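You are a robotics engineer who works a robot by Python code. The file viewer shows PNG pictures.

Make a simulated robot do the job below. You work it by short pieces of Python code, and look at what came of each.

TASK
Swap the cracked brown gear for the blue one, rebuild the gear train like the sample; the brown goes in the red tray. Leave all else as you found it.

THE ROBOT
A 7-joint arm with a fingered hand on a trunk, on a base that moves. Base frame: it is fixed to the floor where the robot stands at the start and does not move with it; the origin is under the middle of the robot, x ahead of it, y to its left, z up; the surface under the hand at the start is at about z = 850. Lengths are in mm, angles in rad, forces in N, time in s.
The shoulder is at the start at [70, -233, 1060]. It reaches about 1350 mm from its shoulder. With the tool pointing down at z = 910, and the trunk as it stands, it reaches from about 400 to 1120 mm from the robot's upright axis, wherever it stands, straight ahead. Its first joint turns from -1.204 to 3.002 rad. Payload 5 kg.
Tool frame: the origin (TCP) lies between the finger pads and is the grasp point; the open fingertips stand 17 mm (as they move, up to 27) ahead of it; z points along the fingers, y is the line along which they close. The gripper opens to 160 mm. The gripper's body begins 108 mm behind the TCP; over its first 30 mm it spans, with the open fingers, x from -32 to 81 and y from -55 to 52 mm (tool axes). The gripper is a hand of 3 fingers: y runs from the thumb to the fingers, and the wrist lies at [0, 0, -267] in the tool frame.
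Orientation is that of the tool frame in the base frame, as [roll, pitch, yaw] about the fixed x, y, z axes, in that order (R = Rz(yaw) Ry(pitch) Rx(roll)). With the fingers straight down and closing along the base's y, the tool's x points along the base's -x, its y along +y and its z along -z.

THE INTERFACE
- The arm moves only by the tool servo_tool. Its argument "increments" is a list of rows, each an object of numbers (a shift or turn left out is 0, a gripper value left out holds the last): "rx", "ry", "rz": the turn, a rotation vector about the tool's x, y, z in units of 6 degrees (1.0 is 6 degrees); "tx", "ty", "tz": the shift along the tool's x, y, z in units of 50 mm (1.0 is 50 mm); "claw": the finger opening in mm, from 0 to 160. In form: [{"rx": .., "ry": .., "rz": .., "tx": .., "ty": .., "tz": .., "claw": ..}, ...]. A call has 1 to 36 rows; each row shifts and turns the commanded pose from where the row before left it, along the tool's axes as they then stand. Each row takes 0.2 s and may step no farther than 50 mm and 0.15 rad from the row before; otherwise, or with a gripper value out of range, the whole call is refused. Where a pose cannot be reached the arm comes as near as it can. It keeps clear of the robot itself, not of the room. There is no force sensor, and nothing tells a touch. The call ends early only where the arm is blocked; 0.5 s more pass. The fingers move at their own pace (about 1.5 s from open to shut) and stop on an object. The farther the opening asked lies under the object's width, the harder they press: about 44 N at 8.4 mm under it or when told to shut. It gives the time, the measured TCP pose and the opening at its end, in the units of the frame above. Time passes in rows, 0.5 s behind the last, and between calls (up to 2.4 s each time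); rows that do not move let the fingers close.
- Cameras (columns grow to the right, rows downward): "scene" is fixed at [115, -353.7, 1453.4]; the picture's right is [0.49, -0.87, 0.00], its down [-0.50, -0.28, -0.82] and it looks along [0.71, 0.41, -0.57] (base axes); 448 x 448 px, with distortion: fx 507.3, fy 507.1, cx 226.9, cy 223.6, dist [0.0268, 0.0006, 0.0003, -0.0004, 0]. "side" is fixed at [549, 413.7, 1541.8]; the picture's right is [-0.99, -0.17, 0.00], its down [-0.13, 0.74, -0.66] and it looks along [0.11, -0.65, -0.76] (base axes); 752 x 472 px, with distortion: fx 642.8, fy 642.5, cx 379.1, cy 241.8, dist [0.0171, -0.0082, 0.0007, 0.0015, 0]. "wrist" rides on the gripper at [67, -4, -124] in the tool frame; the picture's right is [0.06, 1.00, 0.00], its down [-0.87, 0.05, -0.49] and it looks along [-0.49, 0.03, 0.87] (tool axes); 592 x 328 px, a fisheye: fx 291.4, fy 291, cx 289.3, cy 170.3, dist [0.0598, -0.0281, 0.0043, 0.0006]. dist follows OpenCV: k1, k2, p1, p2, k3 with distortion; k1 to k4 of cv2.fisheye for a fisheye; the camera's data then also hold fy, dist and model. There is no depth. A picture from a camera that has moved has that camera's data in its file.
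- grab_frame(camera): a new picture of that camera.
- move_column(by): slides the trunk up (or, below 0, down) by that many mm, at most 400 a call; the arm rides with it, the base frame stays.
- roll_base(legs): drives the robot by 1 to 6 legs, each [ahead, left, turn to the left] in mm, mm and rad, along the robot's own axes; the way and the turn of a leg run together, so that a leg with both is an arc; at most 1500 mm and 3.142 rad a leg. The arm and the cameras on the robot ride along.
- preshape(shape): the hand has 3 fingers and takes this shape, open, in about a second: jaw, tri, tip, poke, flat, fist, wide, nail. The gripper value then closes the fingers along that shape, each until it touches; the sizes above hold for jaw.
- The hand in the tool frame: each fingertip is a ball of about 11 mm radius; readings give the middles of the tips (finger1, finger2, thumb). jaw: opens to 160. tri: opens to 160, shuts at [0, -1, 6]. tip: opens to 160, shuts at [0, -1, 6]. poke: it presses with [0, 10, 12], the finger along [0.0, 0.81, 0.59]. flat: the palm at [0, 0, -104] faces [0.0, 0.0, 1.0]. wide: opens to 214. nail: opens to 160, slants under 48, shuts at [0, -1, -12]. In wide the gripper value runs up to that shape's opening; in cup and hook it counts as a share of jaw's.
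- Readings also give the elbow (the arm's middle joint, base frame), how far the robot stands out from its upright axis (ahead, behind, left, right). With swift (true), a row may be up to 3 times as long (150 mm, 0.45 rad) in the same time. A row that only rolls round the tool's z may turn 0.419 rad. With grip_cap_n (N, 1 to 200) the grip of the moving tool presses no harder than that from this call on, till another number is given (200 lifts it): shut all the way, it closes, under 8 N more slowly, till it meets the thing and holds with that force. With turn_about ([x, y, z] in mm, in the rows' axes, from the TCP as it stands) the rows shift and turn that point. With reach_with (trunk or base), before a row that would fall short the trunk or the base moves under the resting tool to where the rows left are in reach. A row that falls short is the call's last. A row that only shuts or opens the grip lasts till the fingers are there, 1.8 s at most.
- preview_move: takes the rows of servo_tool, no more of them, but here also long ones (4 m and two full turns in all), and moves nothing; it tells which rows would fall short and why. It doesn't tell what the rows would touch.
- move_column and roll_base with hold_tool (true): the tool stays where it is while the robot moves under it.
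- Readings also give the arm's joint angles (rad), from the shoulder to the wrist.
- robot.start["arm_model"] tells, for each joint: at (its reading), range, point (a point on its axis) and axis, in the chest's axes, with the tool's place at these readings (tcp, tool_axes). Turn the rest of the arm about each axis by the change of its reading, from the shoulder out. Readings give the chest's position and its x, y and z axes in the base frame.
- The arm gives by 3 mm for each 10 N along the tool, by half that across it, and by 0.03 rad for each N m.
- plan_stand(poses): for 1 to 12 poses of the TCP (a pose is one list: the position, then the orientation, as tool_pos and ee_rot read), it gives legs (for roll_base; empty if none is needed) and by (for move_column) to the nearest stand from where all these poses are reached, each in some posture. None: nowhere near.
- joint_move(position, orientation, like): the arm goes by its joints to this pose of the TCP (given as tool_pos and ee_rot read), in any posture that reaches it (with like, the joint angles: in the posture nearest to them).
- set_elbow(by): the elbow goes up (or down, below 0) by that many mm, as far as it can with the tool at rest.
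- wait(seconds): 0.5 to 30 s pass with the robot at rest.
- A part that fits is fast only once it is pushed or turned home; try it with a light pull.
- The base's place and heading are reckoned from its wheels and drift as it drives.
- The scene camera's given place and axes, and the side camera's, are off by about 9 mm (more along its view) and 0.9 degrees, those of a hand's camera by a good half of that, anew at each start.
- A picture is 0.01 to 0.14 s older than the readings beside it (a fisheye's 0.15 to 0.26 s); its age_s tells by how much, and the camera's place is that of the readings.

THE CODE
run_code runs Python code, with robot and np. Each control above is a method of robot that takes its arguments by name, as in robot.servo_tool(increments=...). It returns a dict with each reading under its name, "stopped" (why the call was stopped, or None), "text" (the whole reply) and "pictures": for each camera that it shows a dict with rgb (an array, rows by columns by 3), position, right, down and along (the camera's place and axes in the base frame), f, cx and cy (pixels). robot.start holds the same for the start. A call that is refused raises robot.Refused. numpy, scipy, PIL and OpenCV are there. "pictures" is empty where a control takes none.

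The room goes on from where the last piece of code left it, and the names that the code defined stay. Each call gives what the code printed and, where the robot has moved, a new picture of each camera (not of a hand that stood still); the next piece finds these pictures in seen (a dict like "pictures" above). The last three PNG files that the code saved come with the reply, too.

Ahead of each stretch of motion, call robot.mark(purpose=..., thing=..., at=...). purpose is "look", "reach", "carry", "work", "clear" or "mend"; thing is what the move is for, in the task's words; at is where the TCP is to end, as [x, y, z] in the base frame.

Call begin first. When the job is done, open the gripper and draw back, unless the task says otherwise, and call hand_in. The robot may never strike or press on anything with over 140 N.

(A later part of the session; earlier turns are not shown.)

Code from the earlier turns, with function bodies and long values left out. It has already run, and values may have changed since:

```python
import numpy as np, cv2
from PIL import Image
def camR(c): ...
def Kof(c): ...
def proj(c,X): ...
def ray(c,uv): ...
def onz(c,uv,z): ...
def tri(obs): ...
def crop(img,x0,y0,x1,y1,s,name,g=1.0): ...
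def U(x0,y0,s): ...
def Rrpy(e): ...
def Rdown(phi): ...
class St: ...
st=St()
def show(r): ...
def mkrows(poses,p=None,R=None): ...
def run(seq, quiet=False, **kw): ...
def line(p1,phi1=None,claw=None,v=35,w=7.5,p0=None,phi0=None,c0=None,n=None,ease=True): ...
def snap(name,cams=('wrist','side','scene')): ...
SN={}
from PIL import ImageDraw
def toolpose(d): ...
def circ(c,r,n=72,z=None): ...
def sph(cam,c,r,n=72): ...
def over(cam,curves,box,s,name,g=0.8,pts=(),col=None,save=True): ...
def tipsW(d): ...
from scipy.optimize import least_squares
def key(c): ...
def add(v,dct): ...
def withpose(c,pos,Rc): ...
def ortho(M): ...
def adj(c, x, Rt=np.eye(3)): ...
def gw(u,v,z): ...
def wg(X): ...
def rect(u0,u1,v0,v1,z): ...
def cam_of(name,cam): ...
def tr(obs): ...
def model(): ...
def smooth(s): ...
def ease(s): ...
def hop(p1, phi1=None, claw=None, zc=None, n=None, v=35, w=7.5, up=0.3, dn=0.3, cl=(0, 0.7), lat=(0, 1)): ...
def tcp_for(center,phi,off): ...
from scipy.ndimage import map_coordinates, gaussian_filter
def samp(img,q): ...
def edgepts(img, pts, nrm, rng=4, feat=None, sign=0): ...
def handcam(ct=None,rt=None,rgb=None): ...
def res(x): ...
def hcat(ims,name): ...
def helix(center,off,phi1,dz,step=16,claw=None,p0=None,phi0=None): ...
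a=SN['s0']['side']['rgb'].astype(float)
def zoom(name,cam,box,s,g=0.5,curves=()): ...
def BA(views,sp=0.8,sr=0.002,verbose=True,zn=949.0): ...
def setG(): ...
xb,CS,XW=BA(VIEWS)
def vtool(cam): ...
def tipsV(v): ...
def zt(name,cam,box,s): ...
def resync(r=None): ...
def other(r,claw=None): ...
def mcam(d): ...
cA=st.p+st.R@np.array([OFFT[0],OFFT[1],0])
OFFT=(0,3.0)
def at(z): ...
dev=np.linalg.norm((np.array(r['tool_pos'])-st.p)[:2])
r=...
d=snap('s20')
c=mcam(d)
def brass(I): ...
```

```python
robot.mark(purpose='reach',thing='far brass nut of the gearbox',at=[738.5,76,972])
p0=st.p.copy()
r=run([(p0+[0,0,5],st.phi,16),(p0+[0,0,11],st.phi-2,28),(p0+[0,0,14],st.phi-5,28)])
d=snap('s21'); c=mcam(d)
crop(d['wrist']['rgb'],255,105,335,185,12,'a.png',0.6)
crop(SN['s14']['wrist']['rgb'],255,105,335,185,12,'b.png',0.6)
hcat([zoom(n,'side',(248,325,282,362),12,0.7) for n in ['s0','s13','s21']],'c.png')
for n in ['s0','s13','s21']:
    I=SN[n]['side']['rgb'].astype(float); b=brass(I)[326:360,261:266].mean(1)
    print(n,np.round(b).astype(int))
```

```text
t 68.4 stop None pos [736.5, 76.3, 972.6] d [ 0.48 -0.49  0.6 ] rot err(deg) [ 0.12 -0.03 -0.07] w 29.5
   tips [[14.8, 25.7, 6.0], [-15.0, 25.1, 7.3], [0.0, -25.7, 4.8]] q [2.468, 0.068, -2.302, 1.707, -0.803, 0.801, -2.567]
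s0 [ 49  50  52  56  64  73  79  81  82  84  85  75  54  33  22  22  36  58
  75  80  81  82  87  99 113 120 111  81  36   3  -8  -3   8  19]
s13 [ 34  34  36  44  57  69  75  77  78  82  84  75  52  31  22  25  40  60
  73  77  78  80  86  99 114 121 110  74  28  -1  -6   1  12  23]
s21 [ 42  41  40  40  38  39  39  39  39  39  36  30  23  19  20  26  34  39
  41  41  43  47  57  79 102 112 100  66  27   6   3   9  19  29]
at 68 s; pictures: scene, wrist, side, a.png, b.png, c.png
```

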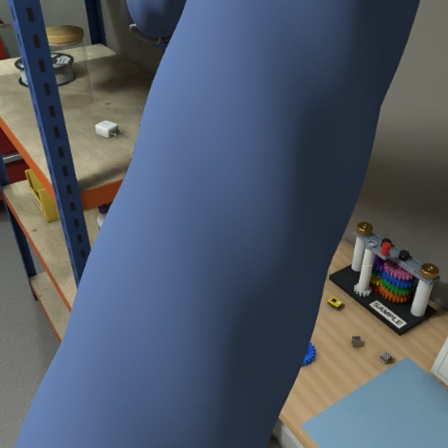

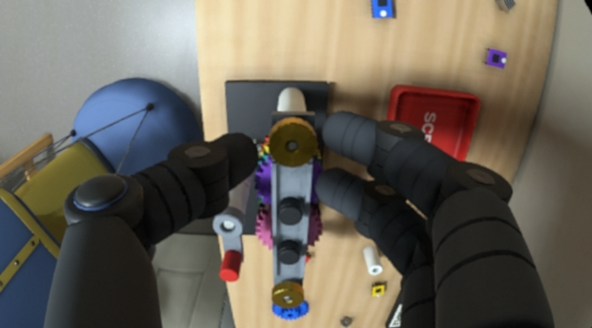

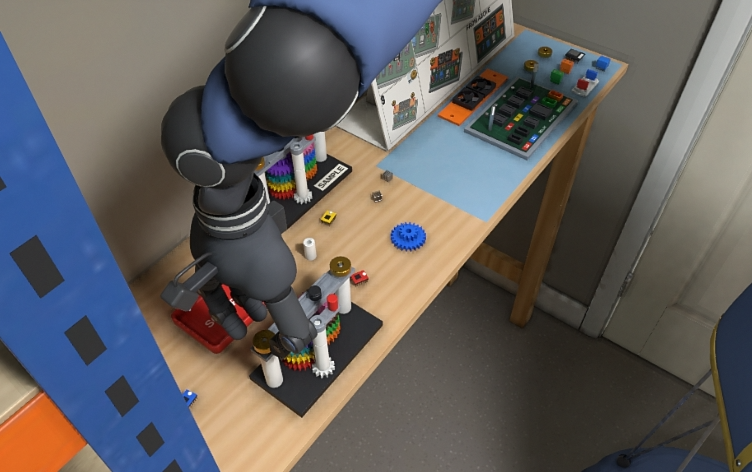

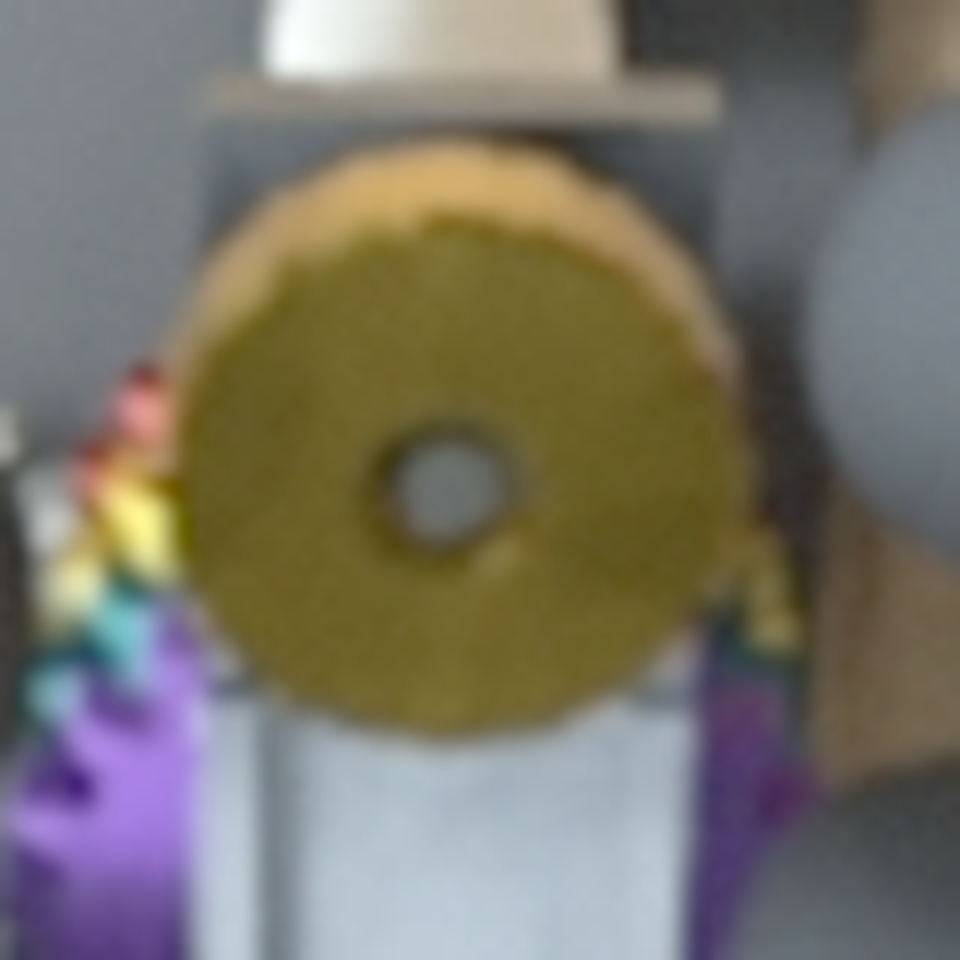

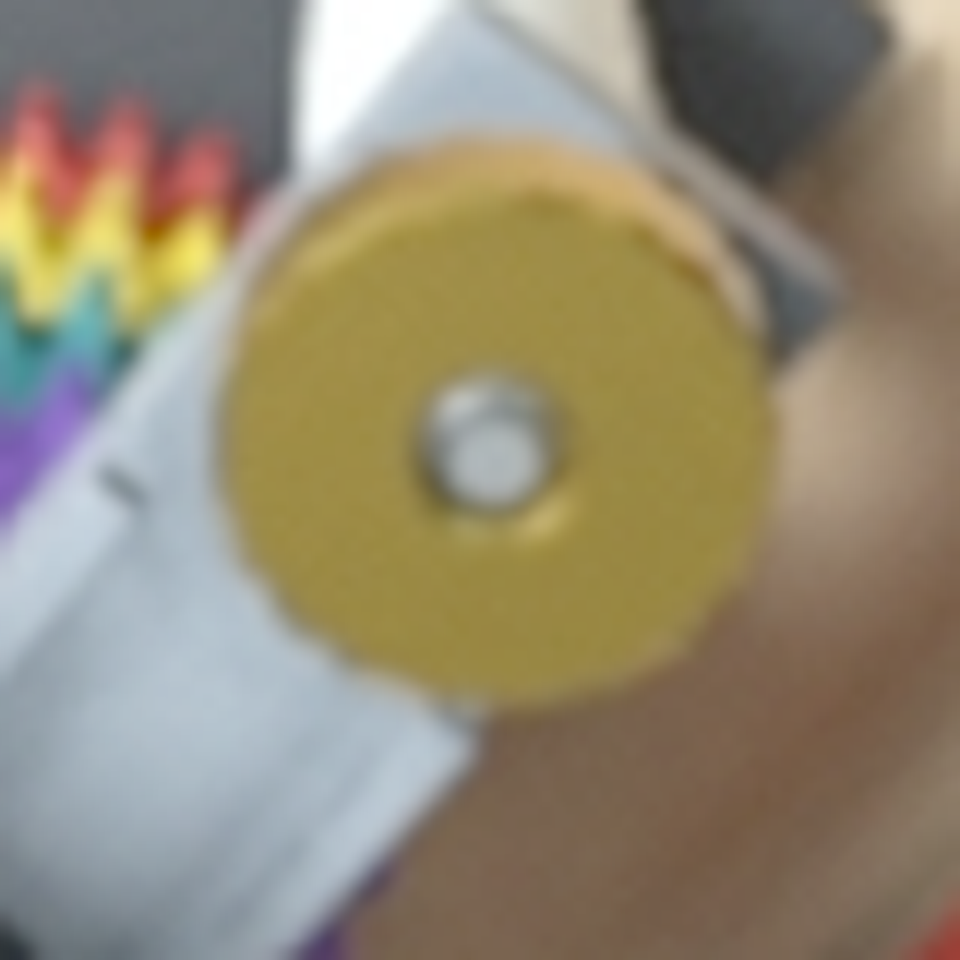

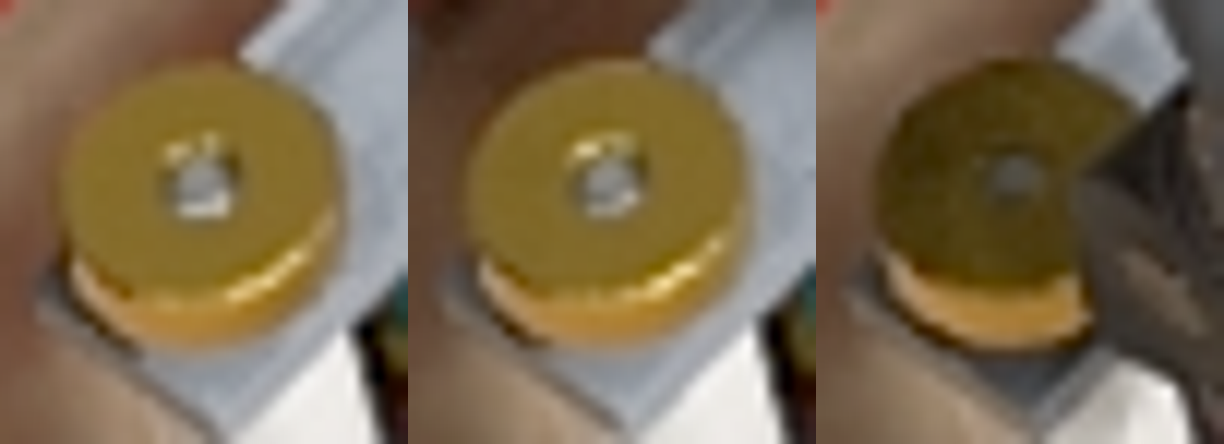

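```python
def fitcircle(c,X0,r0,feat=brass,sign=-1,rng=3,n=240,mask=None,iters=2,fixr=False):
    X=np.array(X0,float); r=r0
    for it in range(iters):
        P3=circ(X,r,n)[:-1]; q=proj(c,P3); q2=proj(c,circ(X,r+.1,n)[:-1]); nr=q2-q; nr/=np.linalg.norm(nr,axis=1,keepdims=True)
        e,s,t=edgepts(c['rgb'],q,nr,rng=rng,feat=feat,sign=sign)
        E=onz(c,e,X[2]); ok=s>0.25*np.percentile(s,75)
        ang=np.degrees(np.linspace(0,2*np.pi,n+1)[:-1])
        if mask is not None: ok&=mask(ang)
        f=lambda x:np.linalg.norm(E[ok,:2]-x[:2],axis=1)-(r0 if fixr else x[2])
        so=least_squares(f,[X[0],X[1],r],loss='cauchy',f_scale=0.25); X[:2]=so.x[:2]; r=r0 if fixr else so.x[2]
    return X,r,E,ok,s
import matplotlib; matplotlib.use('Agg'); import matplotlib.pyplot as plt
fig,ax=plt.subplots(6,1,figsize=(14,11))
for k,n in enumerate(['s3','s6','s8','s13','s14','s21']):
    c=mcam(SN[n]); phi=SN[n]['cmd'][2]
    X,r,E,ok,s=fitcircle(c,XW['nutA'],12.9,mask=lambda a:np.abs((a-phi)%360-180)<100,iters=3)
    a=np.degrees(np.arctan2(E[:,1]-X[1],E[:,0]-X[0]))%360; dr=np.linalg.norm(E[:,:2]-X[:2],axis=1)-r
    g=ok&(np.abs(dr)<.6); ax[k].plot(a[g],dr[g],'.'); ax[k].set_title(n); ax[k].set_xlim(0,360)
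    H=[(N,np.mean(dr[g]*np.exp(1j*N*np.radians(a[g])))*2) for N in range(8,50)]; H.sort(key=lambda h:-abs(h[1]))
    print(n,X,round(r,2),[(N,round(abs(h),3),round(np.degrees(np.angle(h))/N,1)) for N,h in H[:4]])
plt.tight_layout(); plt.savefig('a.png',dpi=80)
a=SN['s0']['side']['rgb'].astype(float); b=SN['s21']['side']['rgb'].astype(float)
crop(np.clip(128+3*(b-a),0,255).astype(np.uint8),240,245,390,400,6,'b.png')
```

```text
Traceback (most recent call last):
  File "code40", line 13, in <module>
    import matplotlib; matplotlib.use('Agg'); import matplotlib.pyplot as plt
    ^^^^^^^^^^^^^^^^^
ModuleNotFoundError: No module named 'matplotlib'
at 68 s; pictures: none, as the robot has not moved
```

```python
def plots(series,name,xr,yr,w=1400,h=160):
    im=Image.new('RGB',(w,h*len(series)),'white'); dr=ImageDraw.Draw(im)
    for k,(t,x,y) in enumerate(series):
        dr.text((4,k*h+2),t,fill='black'); dr.line([0,k*h+h/2,w,k*h+h/2],fill='gray'); dr.line([0,k*h,w,k*h],fill='black')
        for g in np.linspace(xr[0],xr[1],13): dr.line([(g-xr[0])/(xr[1]-xr[0])*w,k*h,(g-xr[0])/(xr[1]-xr[0])*w,k*h+h],fill=(220,220,220))
        for xx,yy in zip(x,y):
            X_=(xx-xr[0])/(xr[1]-xr[0])*w; Y_=k*h+h-(yy-yr[0])/(yr[1]-yr[0])*h; dr.ellipse([X_-2,Y_-2,X_+2,Y_+2],fill='blue')
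    im.save(name)
ser=[]
for k,n in enumerate(['s3','s6','s8','s13','s14','s21']):
    c=mcam(SN[n]); phi=SN[n]['cmd'][2]
    X,r,E,ok,s=fitcircle(c,XW['nutA'],12.9,mask=lambda a:np.abs((a-phi)%360-180)<100,iters=3)
    a=np.degrees(np.arctan2(E[:,1]-X[1],E[:,0]-X[0]))%360; dr=np.linalg.norm(E[:,:2]-X[:2],axis=1)-r
    g=ok&(np.abs(dr)<.6); ser.append((n,a[g],dr[g]))
    H=[(N,np.mean(dr[g]*np.exp(1j*N*np.radians(a[g])))*2) for N in range(8,50)]; H.sort(key=lambda h:-abs(h[1]))
    print(n,X,round(r,2),[(N,round(abs(h),3),round(np.degrees(np.angle(h))/N,1)) for N,h in H[:4]])
plots(ser,'a.png',(0,360),(-.6,.6))
a=SN['s0']['side']['rgb'].astype(float); b=SN['s21']['side']['rgb'].astype(float)
crop(np.clip(128+3*(b-a),0,255).astype(np.uint8),240,245,390,400,6,'b.png')
```

```text
s3 [739.32  75.9  948.98] 12.39 [(12, np.float64(0.086), np.float64(8.3)), (13, np.float64(0.058), np.float64(3.8)), (11, np.float64(0.053), np.float64(13.5)), (25, np.float64(0.048), np.float64(2.6))]
s6 [738.26  75.28 948.98] 12.65 [(19, np.float64(0.049), np.float64(-3.6)), (8, np.float64(0.046), np.float64(8.5)), (22, np.float64(0.043), np.float64(-6.7)), (20, np.float64(0.037), np.float64(-5.1))]
s8 [737.92  74.41 948.98] 12.84 [(9, np.float64(0.105), np.float64(-5.2)), (10, np.float64(0.096), np.float64(-9.2)), (8, np.float64(0.077), np.float64(-5.3)), (15, np.float64(0.054), np.float64(-8.9))]
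s13 [739.64  74.74 948.98] 12.62 [(9, np.float64(0.115), np.float64(-2.5)), (20, np.float64(0.069), np.float64(-1.6)), (19, np.float64(0.061), np.float64(3.0)), (11, np.float64(0.06), np.float64(-4.0))]
s14 [738.23  77.1  948.98] 12.67 [(8, np.float64(0.08), np.float64(-5.1)), (13, np.float64(0.058), np.float64(-12.8)), (20, np.float64(0.058), np.float64(0.0)), (9, np.float64(0.046), np.float64(-11.5))]
s21 [738.73  77.29 948.98] 14.1 [(15, np.float64(0.137), np.float64(4.7)), (18, np.float64(0.131), np.float64(-5.4)), (10, np.float64(0.127), np.float64(-8.2)), (13, np.float64(0.115), np.float64(11.3))]
at 68 s; pictures: a.png, b.png
```

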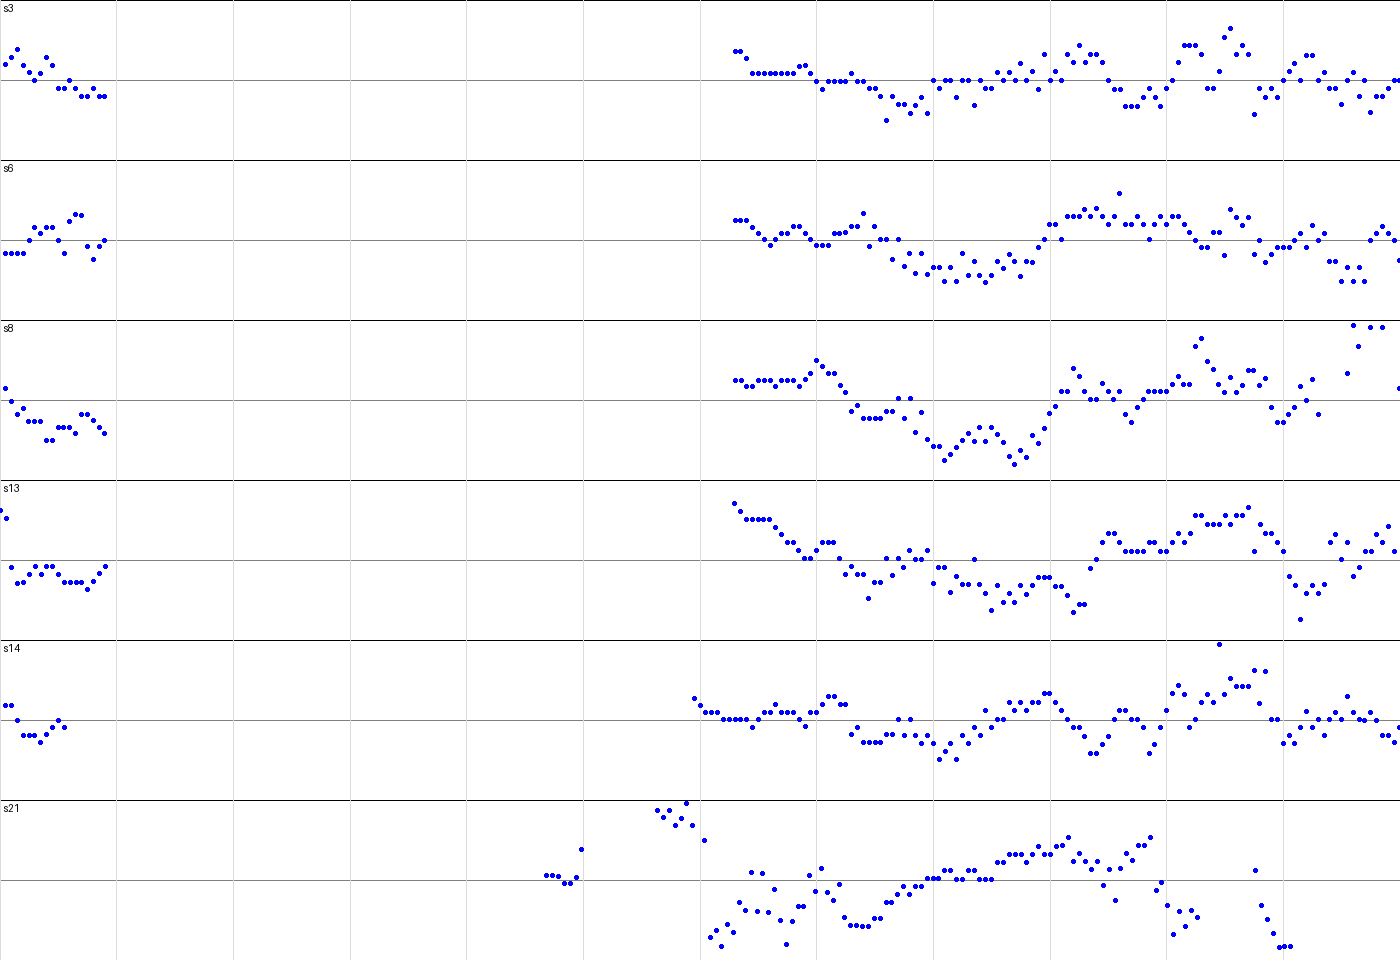

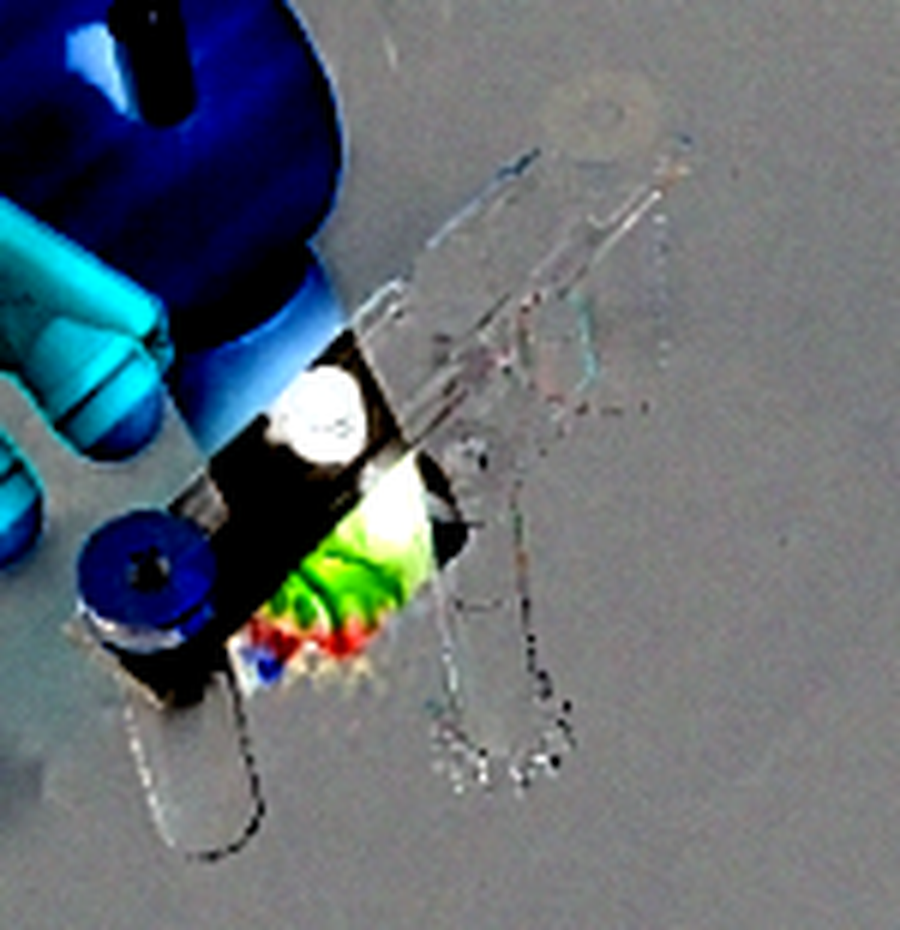

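```python
OFFN=(0,2.5)
cA=np.array([738.6,75.9,0])
f0=424
def atc(c,f,z,off): return tcp_for([c[0],c[1],z],f,off)
seq=[(atc(cA,422,967,OFFN),422,30),(atc(cA,f0,960,OFFN),f0,30),(atc(cA,f0,955,OFFN),f0,30),(atc(cA,f0,953.6,OFFN),f0,30),(atc(cA,f0,953.6,OFFN),f0,15)]
r=run(seq)
d=snap('s22')
print(robot.preview_move(increments=mkrows([(p,Rdown(f),c_) for p,f,c_ in helix(cA,OFFN,452,0,step=6)]))['text'])
c=mcam(d)
over(c,[sph(c,vtool(c)[0]+vtool(c)[1]@np.array(t),11) for t in d['r']['fingertips']]+[circ(XW['nutA'],12.9)],(225,90,365,230),6,'a.png',0.6)
```

```text
t 70.9 stop None pos [735.1, 75.9, 954.3] d [-1.25 -1.1   0.7 ] rot err(deg) [ 0.22  0.06 -0.06] w 19.4
   tips [[15.4, 18.0, 5.6], [-14.7, 20.5, 5.4], [-0.5, -20.5, 4.6]] q [2.454, 0.065, -2.313, 1.721, -0.78, 0.777, -2.616]
every row is in reach
fingertips at the last pose, as now bent (base frame): [[753.0, 91.0, 949.0], [756.0, 61.0, 948.0], [716.0, 75.0, 950.0]]
at 71 s; pictures: scene, wrist, side, a.png
```

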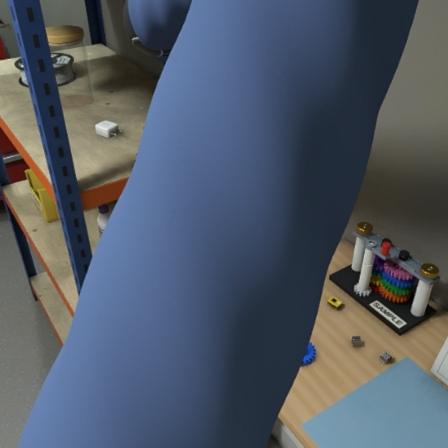

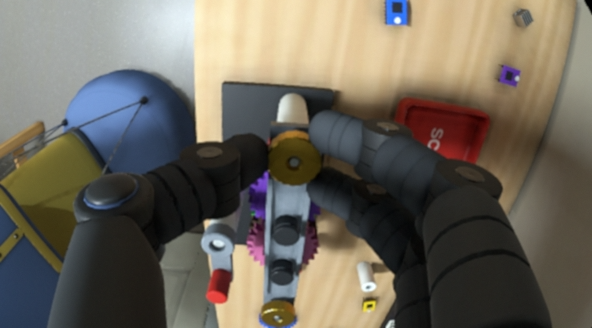

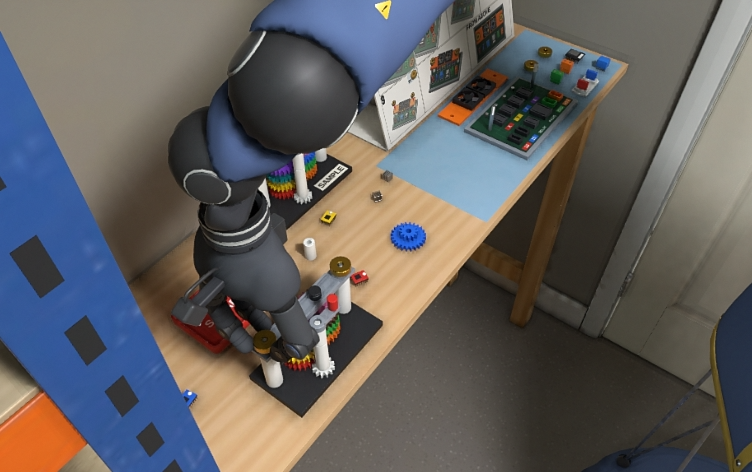

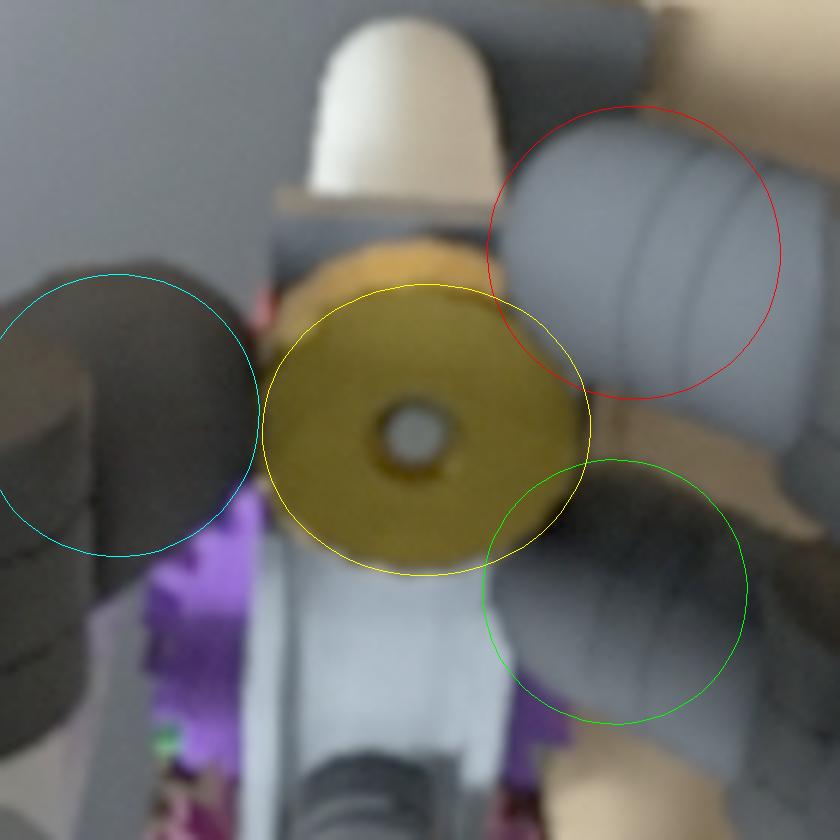

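```python
robot.mark(purpose='work',thing='far brass nut of the gearbox',at=[738.5,76,960])
cg=st.p+st.R@np.array([-0.7,2.4,0])
r=run(helix(cg,(-0.7,2.4),452,0,step=7))
d=snap('s23')
p0=st.p.copy()
r=run([(p0+[0,0,k],st.phi,None) for k in (1.5,3.5,6)])
d=snap('s24')
ims=[]
for n in ['s23','s24']:
    d=SN[n]; c=mcam(d)
    ims.append(over(c,[sph(c,vtool(c)[0]+vtool(c)[1]@np.array(t),11) for t in d['r']['fingertips']]+[circ(XW['nutA'],12.9)],(225,90,365,230),5,'a.png',0.6,save=False))
hcat(ims,'a.png')
hcat([zoom(n,'side',(248,320,282,362),12,0.7) for n in ['s22','s23','s24']],'c.png')
```

```text
t 72.4 stop None pos [735.5, 73.9, 955.2] d [-0.28 -2.03  1.6 ] rot err(deg) [-0.06 -0.04 -0.21] w 16.6
   tips [[14.6, 17.6, 5.8], [-15.3, 17.1, 5.7], [-0.5, -20.5, 4.6]] q [2.534, -0.007, -2.449, 1.74, -0.564, 0.82, -3.009]
t 73.5 stop None pos [734.5, 75.9, 957.8] d [-1.28 -0.03 -1.8 ] rot err(deg) [ 0.   -0.03 -0.27] w 16.2
   tips [[14.6, 17.6, 5.8], [-15.1, 18.4, 5.9], [0.0, -19.3, 3.8]] q [2.538, -0.005, -2.445, 1.74, -0.567, 0.826, -3.007]
at 73 s; pictures: scene, wrist, side, a.png, c.png
```

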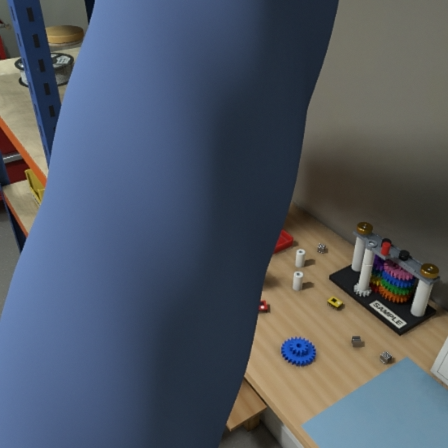

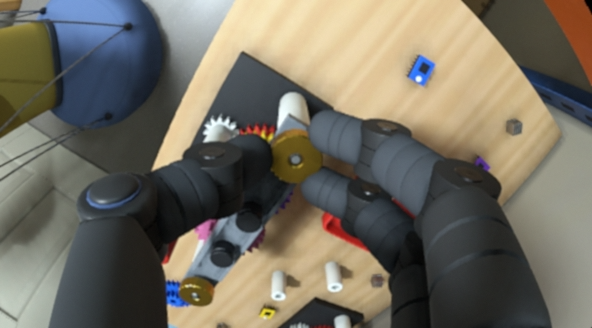

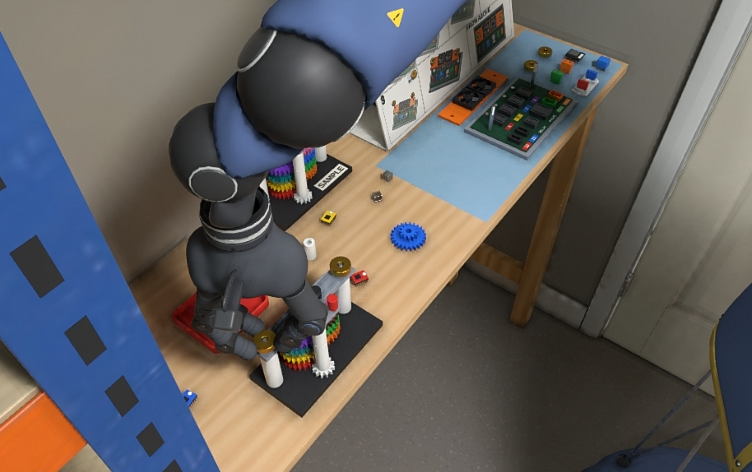

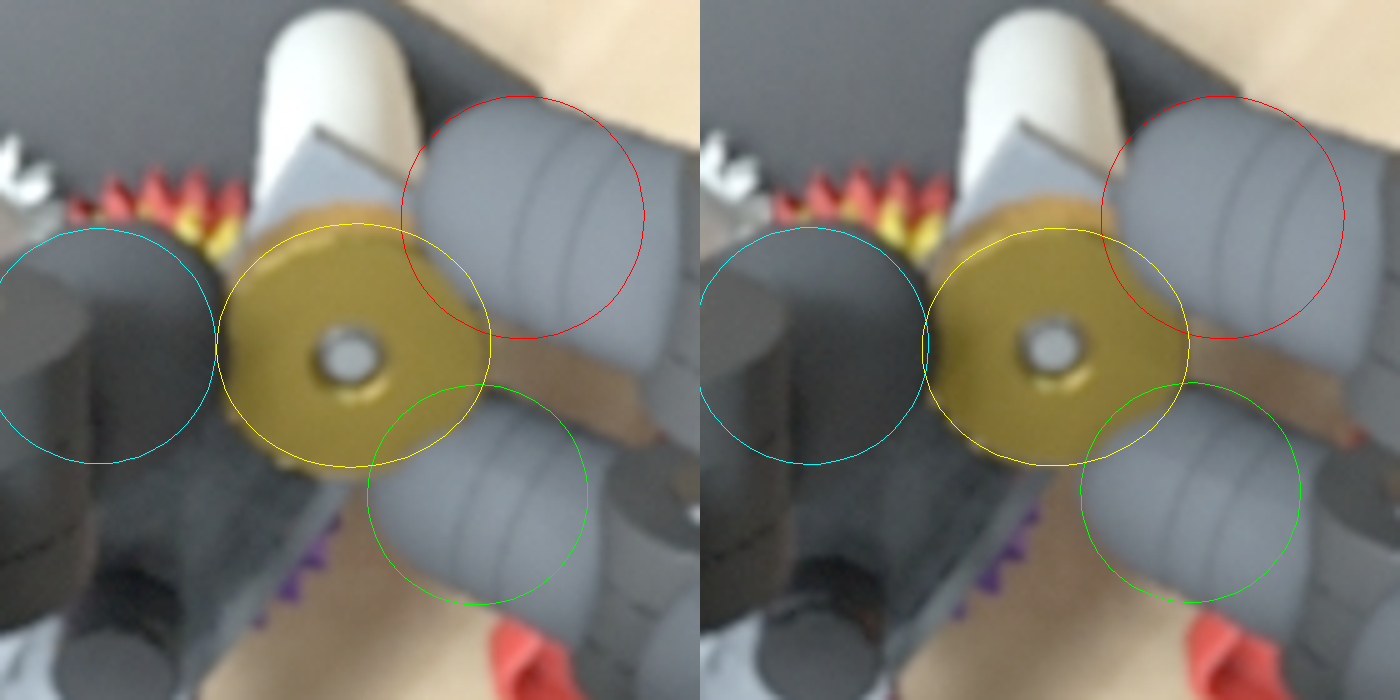

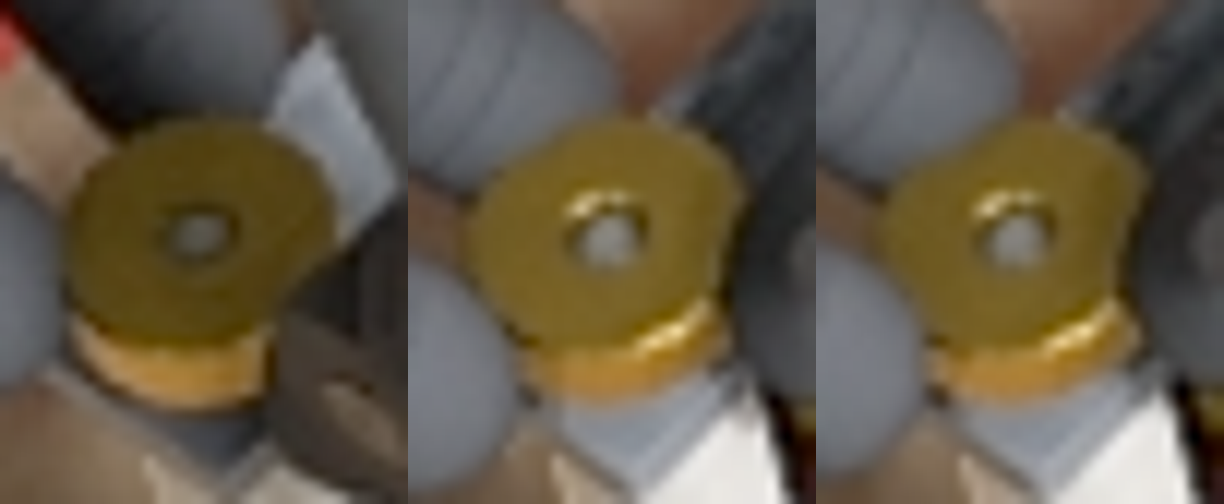

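```python
hcat([zoom(n,'wrist',(263,125,323,195),8,0.7) for n in ['s10','s22','s23']],'a.png')
for n in ['s0','s10','s13','s22','s23','s24']:
    I=SN[n]['side']['rgb'].astype(float); b=brass(I)[326:360,262:267].mean(1)
    print(n,' '.join('%3d'%v for v in b))
for n in ['s0','s13','s23','s24']:
    I=SN[n]['side']['rgb'].astype(float); b=I[326:360,263:267].mean((1,2))
    print(n,' '.join('%3d'%v for v in b))
hcat([zoom(n,'side',(250,326,280,356),14,0.8) for n in ['s0','s10','s23']],'c.png')
```

```text
s0  49  49  51  56  65  75  79  81  81  84  83  70  46  24  14  15  30  55  73  80  81  83  89 101 114 120 111  80  35   1 -11  -9  -1   9
s10  33  34  37  45  58  67  71  71  72  75  77  68  45  23  12  13  26  47  62  69  71  74  80  92 105 109 100  70  29   0  -8  -4   4  14
s13  34  34  37  45  59  70  75  77  78  82  82  70  44  23  15  19  36  59  73  77  78  80  88 102 116 121 109  73  27  -2 -10  -6   2  12
s22  -4  -3   1  12  28  40  44  45  45  44  38  30  20  16  17  25  35  42  45  46  48  51  60  79  98 105  94  62  24   2  -2   2  10  19
s23   8   7  11  25  45  60  66  68  71  75  73  58  34  19  17  29  48  63  69  70  71  75  84 100 114 115  95  53  12  -8 -11  -6   3  14
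s24  11  11  15  25  41  54  61  64  67  72  72  58  35  19  17  28  46  61  67  68  69  73  82  98 112 115  96  54  12  -8 -11  -6   2  13
s0  52  50  48  46  61  69  66  65  66  63  83  89  80  97 100 112 144  70  64  65  66  65  64  84  97  90  90  93 107 114 117 126 126 109
s13  30  30  29  30  69  65  62  62  62  60  92  96  74  94  96 100 100  65  62  63  63  62  62  97 101  90  90  96 107 110 115 123 121 104
s23  53  51  50  51  55  53  53  54  53  58  95  50  70  88  86  79  61  57  57  57  56  54  58  86  88  89  89  97 107 108 111 116 111  94
s24  51  50  48  47  50  50  51  52  51  56  95  50  68  86  84  77  60  56  56  55  54  52  56  85  89  89  90  98 106 108 111 116 109  90
at 73 s; pictures: a.png, c.png
```

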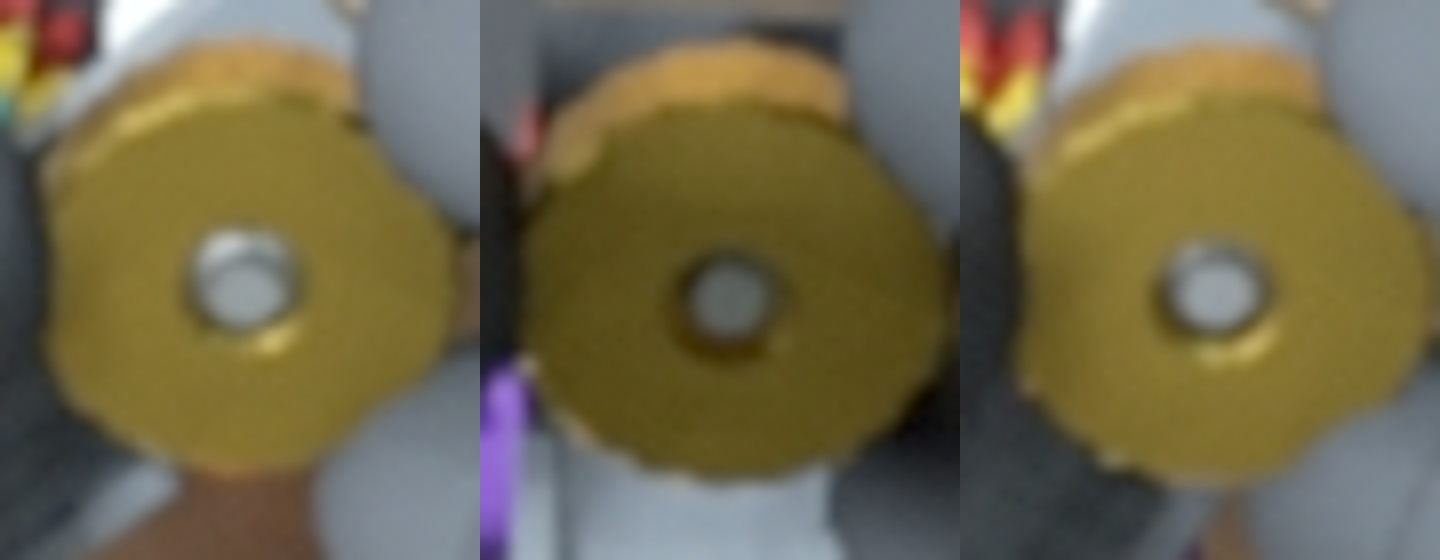

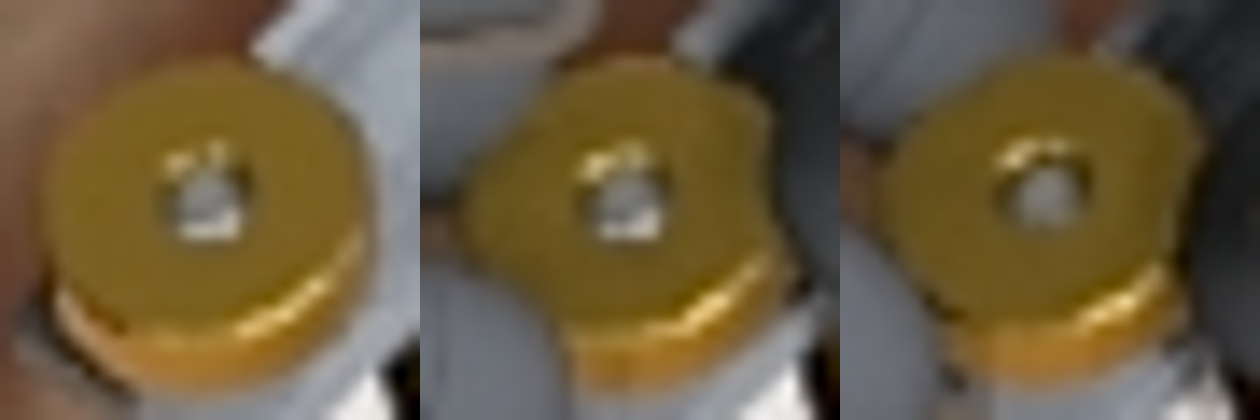

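```python
def nut_rise(d,u,base=None,cols=2):
    # rise of the nut at pillar u, from its lower front edge in the side camera
    c=CS['side']; I=d['side']['rgb'].astype(float); b=brass(I)
    toC=c['position']-gw(u,0,945); toC[2]=0; toC/=np.linalg.norm(toC); sd=np.cross(toC,[0,0,1])
    zs=np.arange(930,965,0.1); prof=[]
    for k in np.linspace(-2.5,2.5,7):
        Pz=np.array([gw(u,0,z)+toC*np.sqrt(12.7**2-k*k)+sd*k for z in zs]); q=proj(c,Pz)
        prof.append(map_coordinates(b,[q[:,1],q[:,0]],order=3))
    p=np.mean(prof,0); g=gaussian_filter(p,8,order=1); i=g.argmax()
    return zs[i]
def stroke(c,ztop,f0,f1,pitch=1.0,pre=5.5,step=14,claw=10,off=(0,3.0),quiet=True):
    # wind to f0 clear of the nut, press on its top edge, turn to f1
    zc=ztop+13.8; seq=[]; p0=st.p.copy(); zup=zc+9
    if p0[2]<zup-1: seq+=[(np.array([p0[0],p0[1],p0[2]+(zup-p0[2])*k]),st.phi,None) for k in (0.45,1.0)]
    n=max(2,int(np.ceil(abs(f0-st.phi)/24*1.25))); c0=st.claw
    for s in np.arange(1,n+1)/n:
        f=st.phi+(f0-st.phi)*ease(s); seq.append((atc(c,f,zup,off),f,claw))
    seq+=[(atc(c,f0,z,off),f0,claw) for z in (zc+3,zc-2,zc-pre)]
    r=run(seq,quiet=quiet,swift=True)
    if r['stopped']: return r
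    r=run(helix(c,off,f1,pitch*(f1-f0)/360,step=step),swift=True)
    return r
for n in ['s0','s13','s23','s24']: print(n,nut_rise(SN[n],65.82),nut_rise(SN[n],-65.82))
p0=st.p.copy()
r=run([(p0-[0,0,2],st.phi,26),(p0+[0,0,4],st.phi,26),(p0+[0,0,13],st.phi-3,26)],quiet=True)
zt_=950.3
for k in range(2):
    r=stroke(cA,zt_,100,445); zt_+=0.96
    d=snap('a%d'%k); print('edge',nut_rise(d,65.82),r['elbow'])
    if r['stopped']: break
hcat([zoom(n,'side',(248,320,282,362),12,0.7) for n in ['s23','a0','a1']],'c.png')
hcat([zoom(n,'wrist',(245,105,345,205),6,0.6) for n in ['a0','a1']],'a.png')
```

```text
s0 941.1000000000025 940.5000000000024
s13 941.4000000000026 940.4000000000024
s23 942.4000000000028 940.5000000000024
s24 942.4000000000028 940.6000000000024
t 85.9 stop None pos [736.5, 77.2, 961.5] d [0.89 1.04 1.94] rot err(deg) [ 0.21 -0.23 -0.2 ] w 9.8
   tips [[15.3, 16.3, 7.1], [-15.1, 17.3, 7.0], [0.1, -17.6, 4.8]] q [2.503, 0.031, -2.377, 1.726, -0.681, 0.808, -2.937]
edge 943.300000000003 [429.3, -225.2, 1495.3]
t 97.7 stop None pos [735.0, 74.9, 963.9] d [-0.61 -1.26  3.38] rot err(deg) [ 0.16 -0.16 -0.37] w 12.6
   tips [[15.5, 15.7, 5.4], [-14.8, 15.0, 6.8], [0.4, -16.9, 4.5]] q [2.512, 0.024, -2.393, 1.726, -0.656, 0.819, -2.927]
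edge 944.1000000000032 [423.8, -225.0, 1498.0]
at 98 s; pictures: scene, wrist, side, c.png, a.png
```

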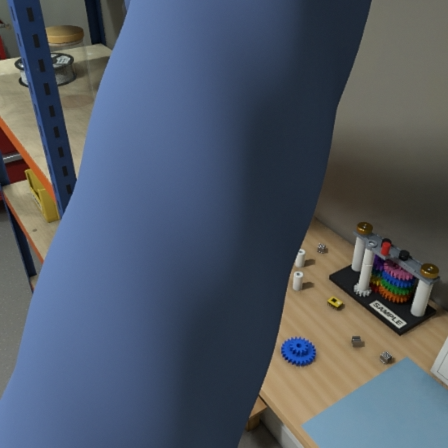

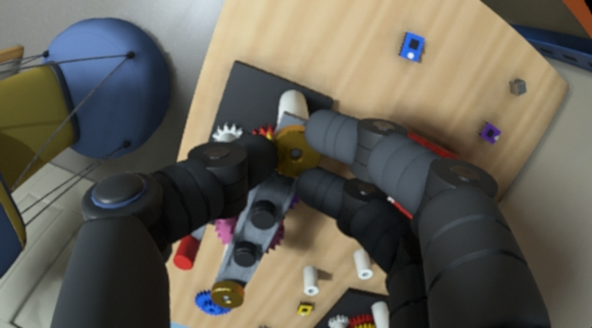

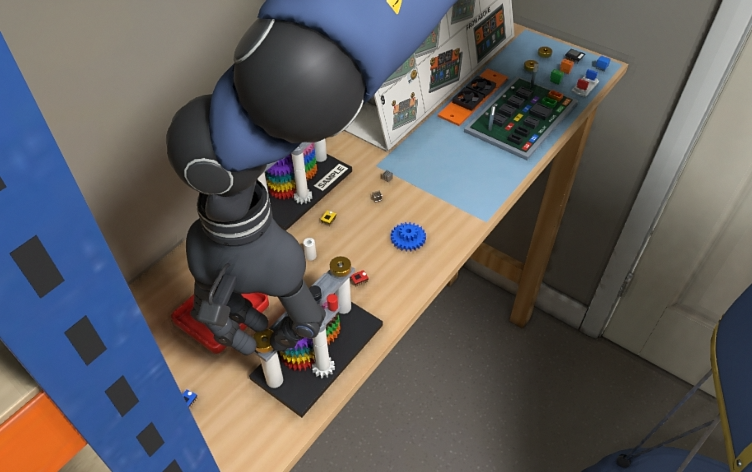

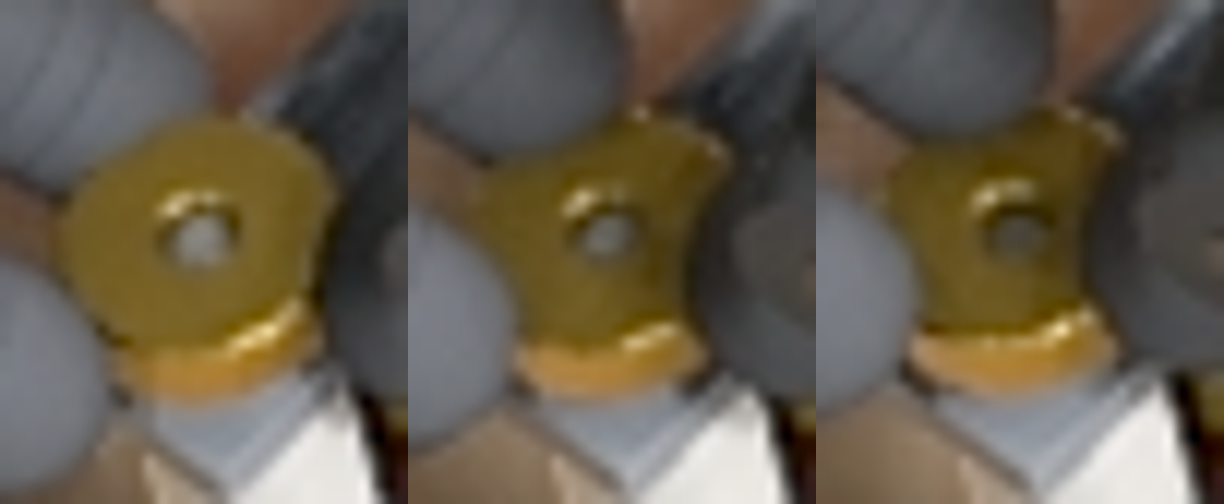

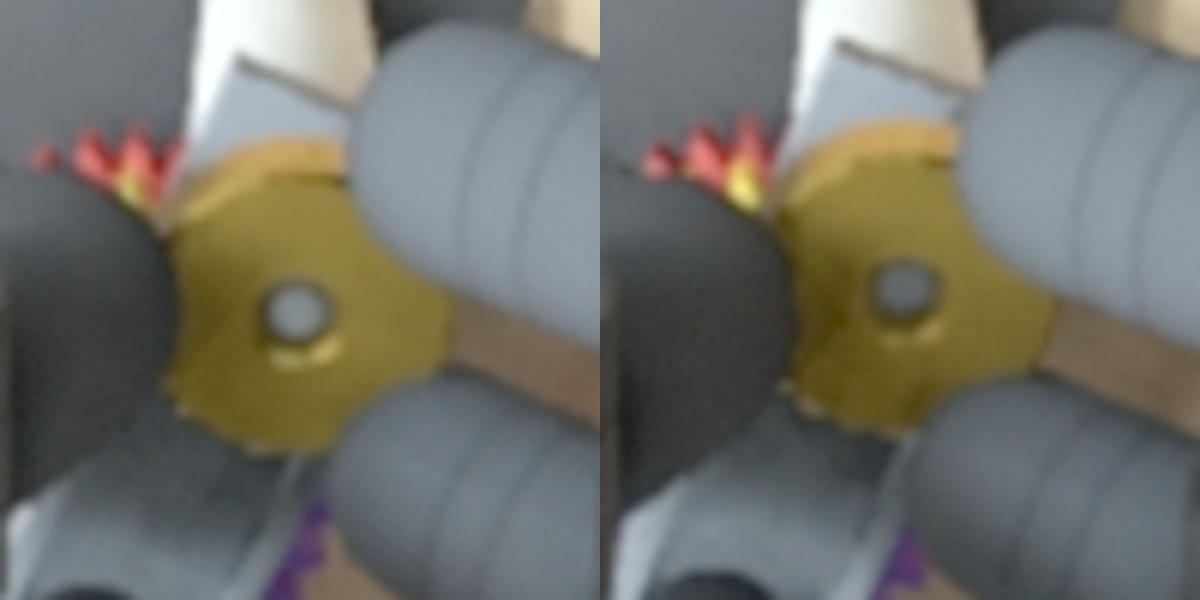

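```python
e_prev=944.1; names=[]
for k in range(2,6):
    r=stroke(cA,e_prev+7.9,100,445,step=16)
    d=snap('a%d'%k); e=nut_rise(d,65.82); print('edge',round(e,1),r['elbow']); names.append('a%d'%k)
    if r['stopped'] or not 0.45<e-e_prev<1.5: break
    e_prev=e
hcat([zoom(n,'side',(248,318,282,362),10,0.7) for n in names],'c.png')
hcat([zoom(n,'wrist',(255,105,335,205),4,0.6) for n in names],'a.png')
```

```text
t 107.0 stop stopped in row 18: the arm was blocked; the commanded pose is now the measured one pos [718.3, 85.7, 959.3] d [-17.31   9.54  -1.96] rot err(deg) [  -2.75    2.82 -124.58] w 9.8
   tips [[14.8, 14.2, 4.4], [-15.4, 15.1, 6.2], [-0.1, -16.1, 4.4]] q [2.416, 0.087, -2.243, 1.705, -0.862, 0.812, -0.836]
clock: 107.0
tool_pos: [718.3, 85.7, 959.3]
ee_rot: [3.121, 0.052, -0.692]
width: 9.8
shape: jaw
fingertips: [[14.8, 14.2, 4.4], [-15.4, 15.1, 6.2], [-0.1, -16.1, 4.4]]
joint angles: [2.416, 0.087, -2.243, 1.705, -0.862, 0.812, -0.836]
elbow: [459.2, -253.3, 1463.4]
joints allow a turn about the tool's z of: [4.014, -2.269]
trunk travel left (down, up): [-450.0, 490.0]
robot x, y, heading: [0.2, -1.8, 0.0]
stands out: [805.0, 280.0, 280.0, 340.0]
chest position: [3.1, -3.5, 1059.2]
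chest axes: [[1.0, -0.0005, -0.0025], [0.0005, 1.0, 0.0029], [0.0025, -0.0029, 1.0]]
stopped in row 18: the arm was blocked; the commanded pose is now the measured one
edge 953.9 [459.2, -253.3, 1463.4]
at 107 s; pictures: scene, wrist, side, c.png, a.png
```

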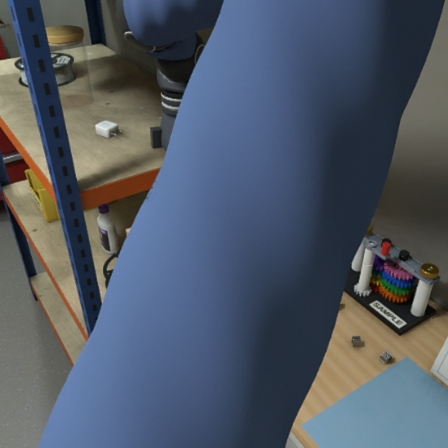

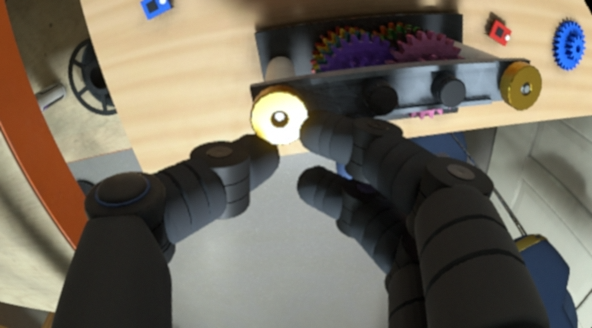

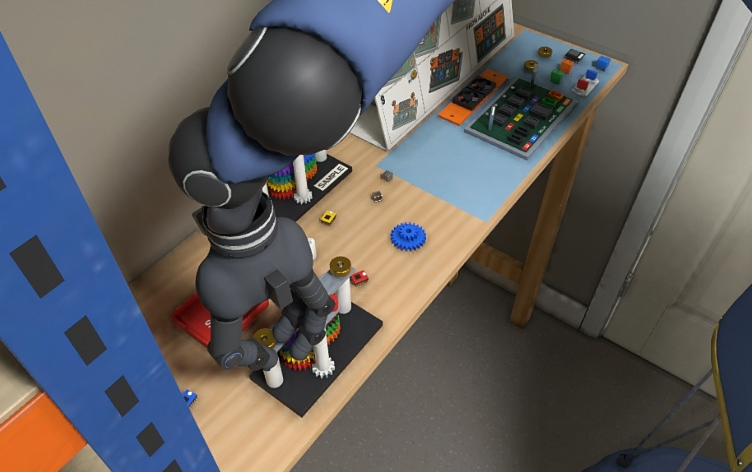

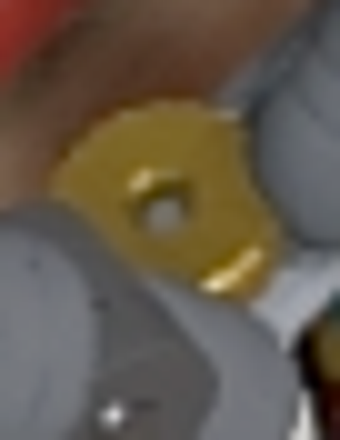

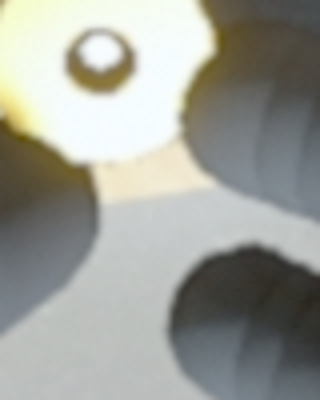

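```python
st.phi=320; resync(); print(st.p,st.phi)
robot.mark(purpose='mend',thing='far brass nut of the gearbox',at=[738.5,76,978])
p0=st.p.copy(); R0=st.R.copy()
robot.servo_tool(increments=mkrows([(p0+[0,0,6],R0,16),(p0+[0,0,15],R0,16),(p0+[0,0,21],R0,16)])); st.p=p0+[0,0,21]; st.claw=16
tgt=atc(cA,100,979,(0,3))
r=run(line(tgt,100,claw=14,w=20),swift=True)
d=snap('s25'); c=mcam(d); print(nut_rise(d,65.82))
over(c,[sph(c,vtool(c)[0]+vtool(c)[1]@np.array(t),11) for t in d['r']['fingertips']]+[circ(XW['nutA']+[0,0,3.5],12.7)],(190,60,400,230),5,'a.png',0.6)
a=SN['s0']['side']['rgb'].astype(float); b=d['side']['rgb'].astype(float)
crop(np.clip(128+3*(b-a),0,255).astype(np.uint8),240,245,390,420,6,'b.png')
```

```text
[718.3  85.7 959.3] 320.35132057694705
t 111.5 stop None pos [739.4, 79.2, 979.7] d [3.75 3.82 0.7 ] rot err(deg) [ 0.14 -0.42  1.01] w 15.2
   tips [[14.8, 18.3, 6.3], [-15.4, 18.5, 5.8], [-0.2, -20.1, 4.5]] q [2.265, 0.173, -1.979, 1.641, -1.25, 0.651, 2.815]
945.0000000000034
at 111 s; pictures: scene, wrist, side, a.png, b.png
```

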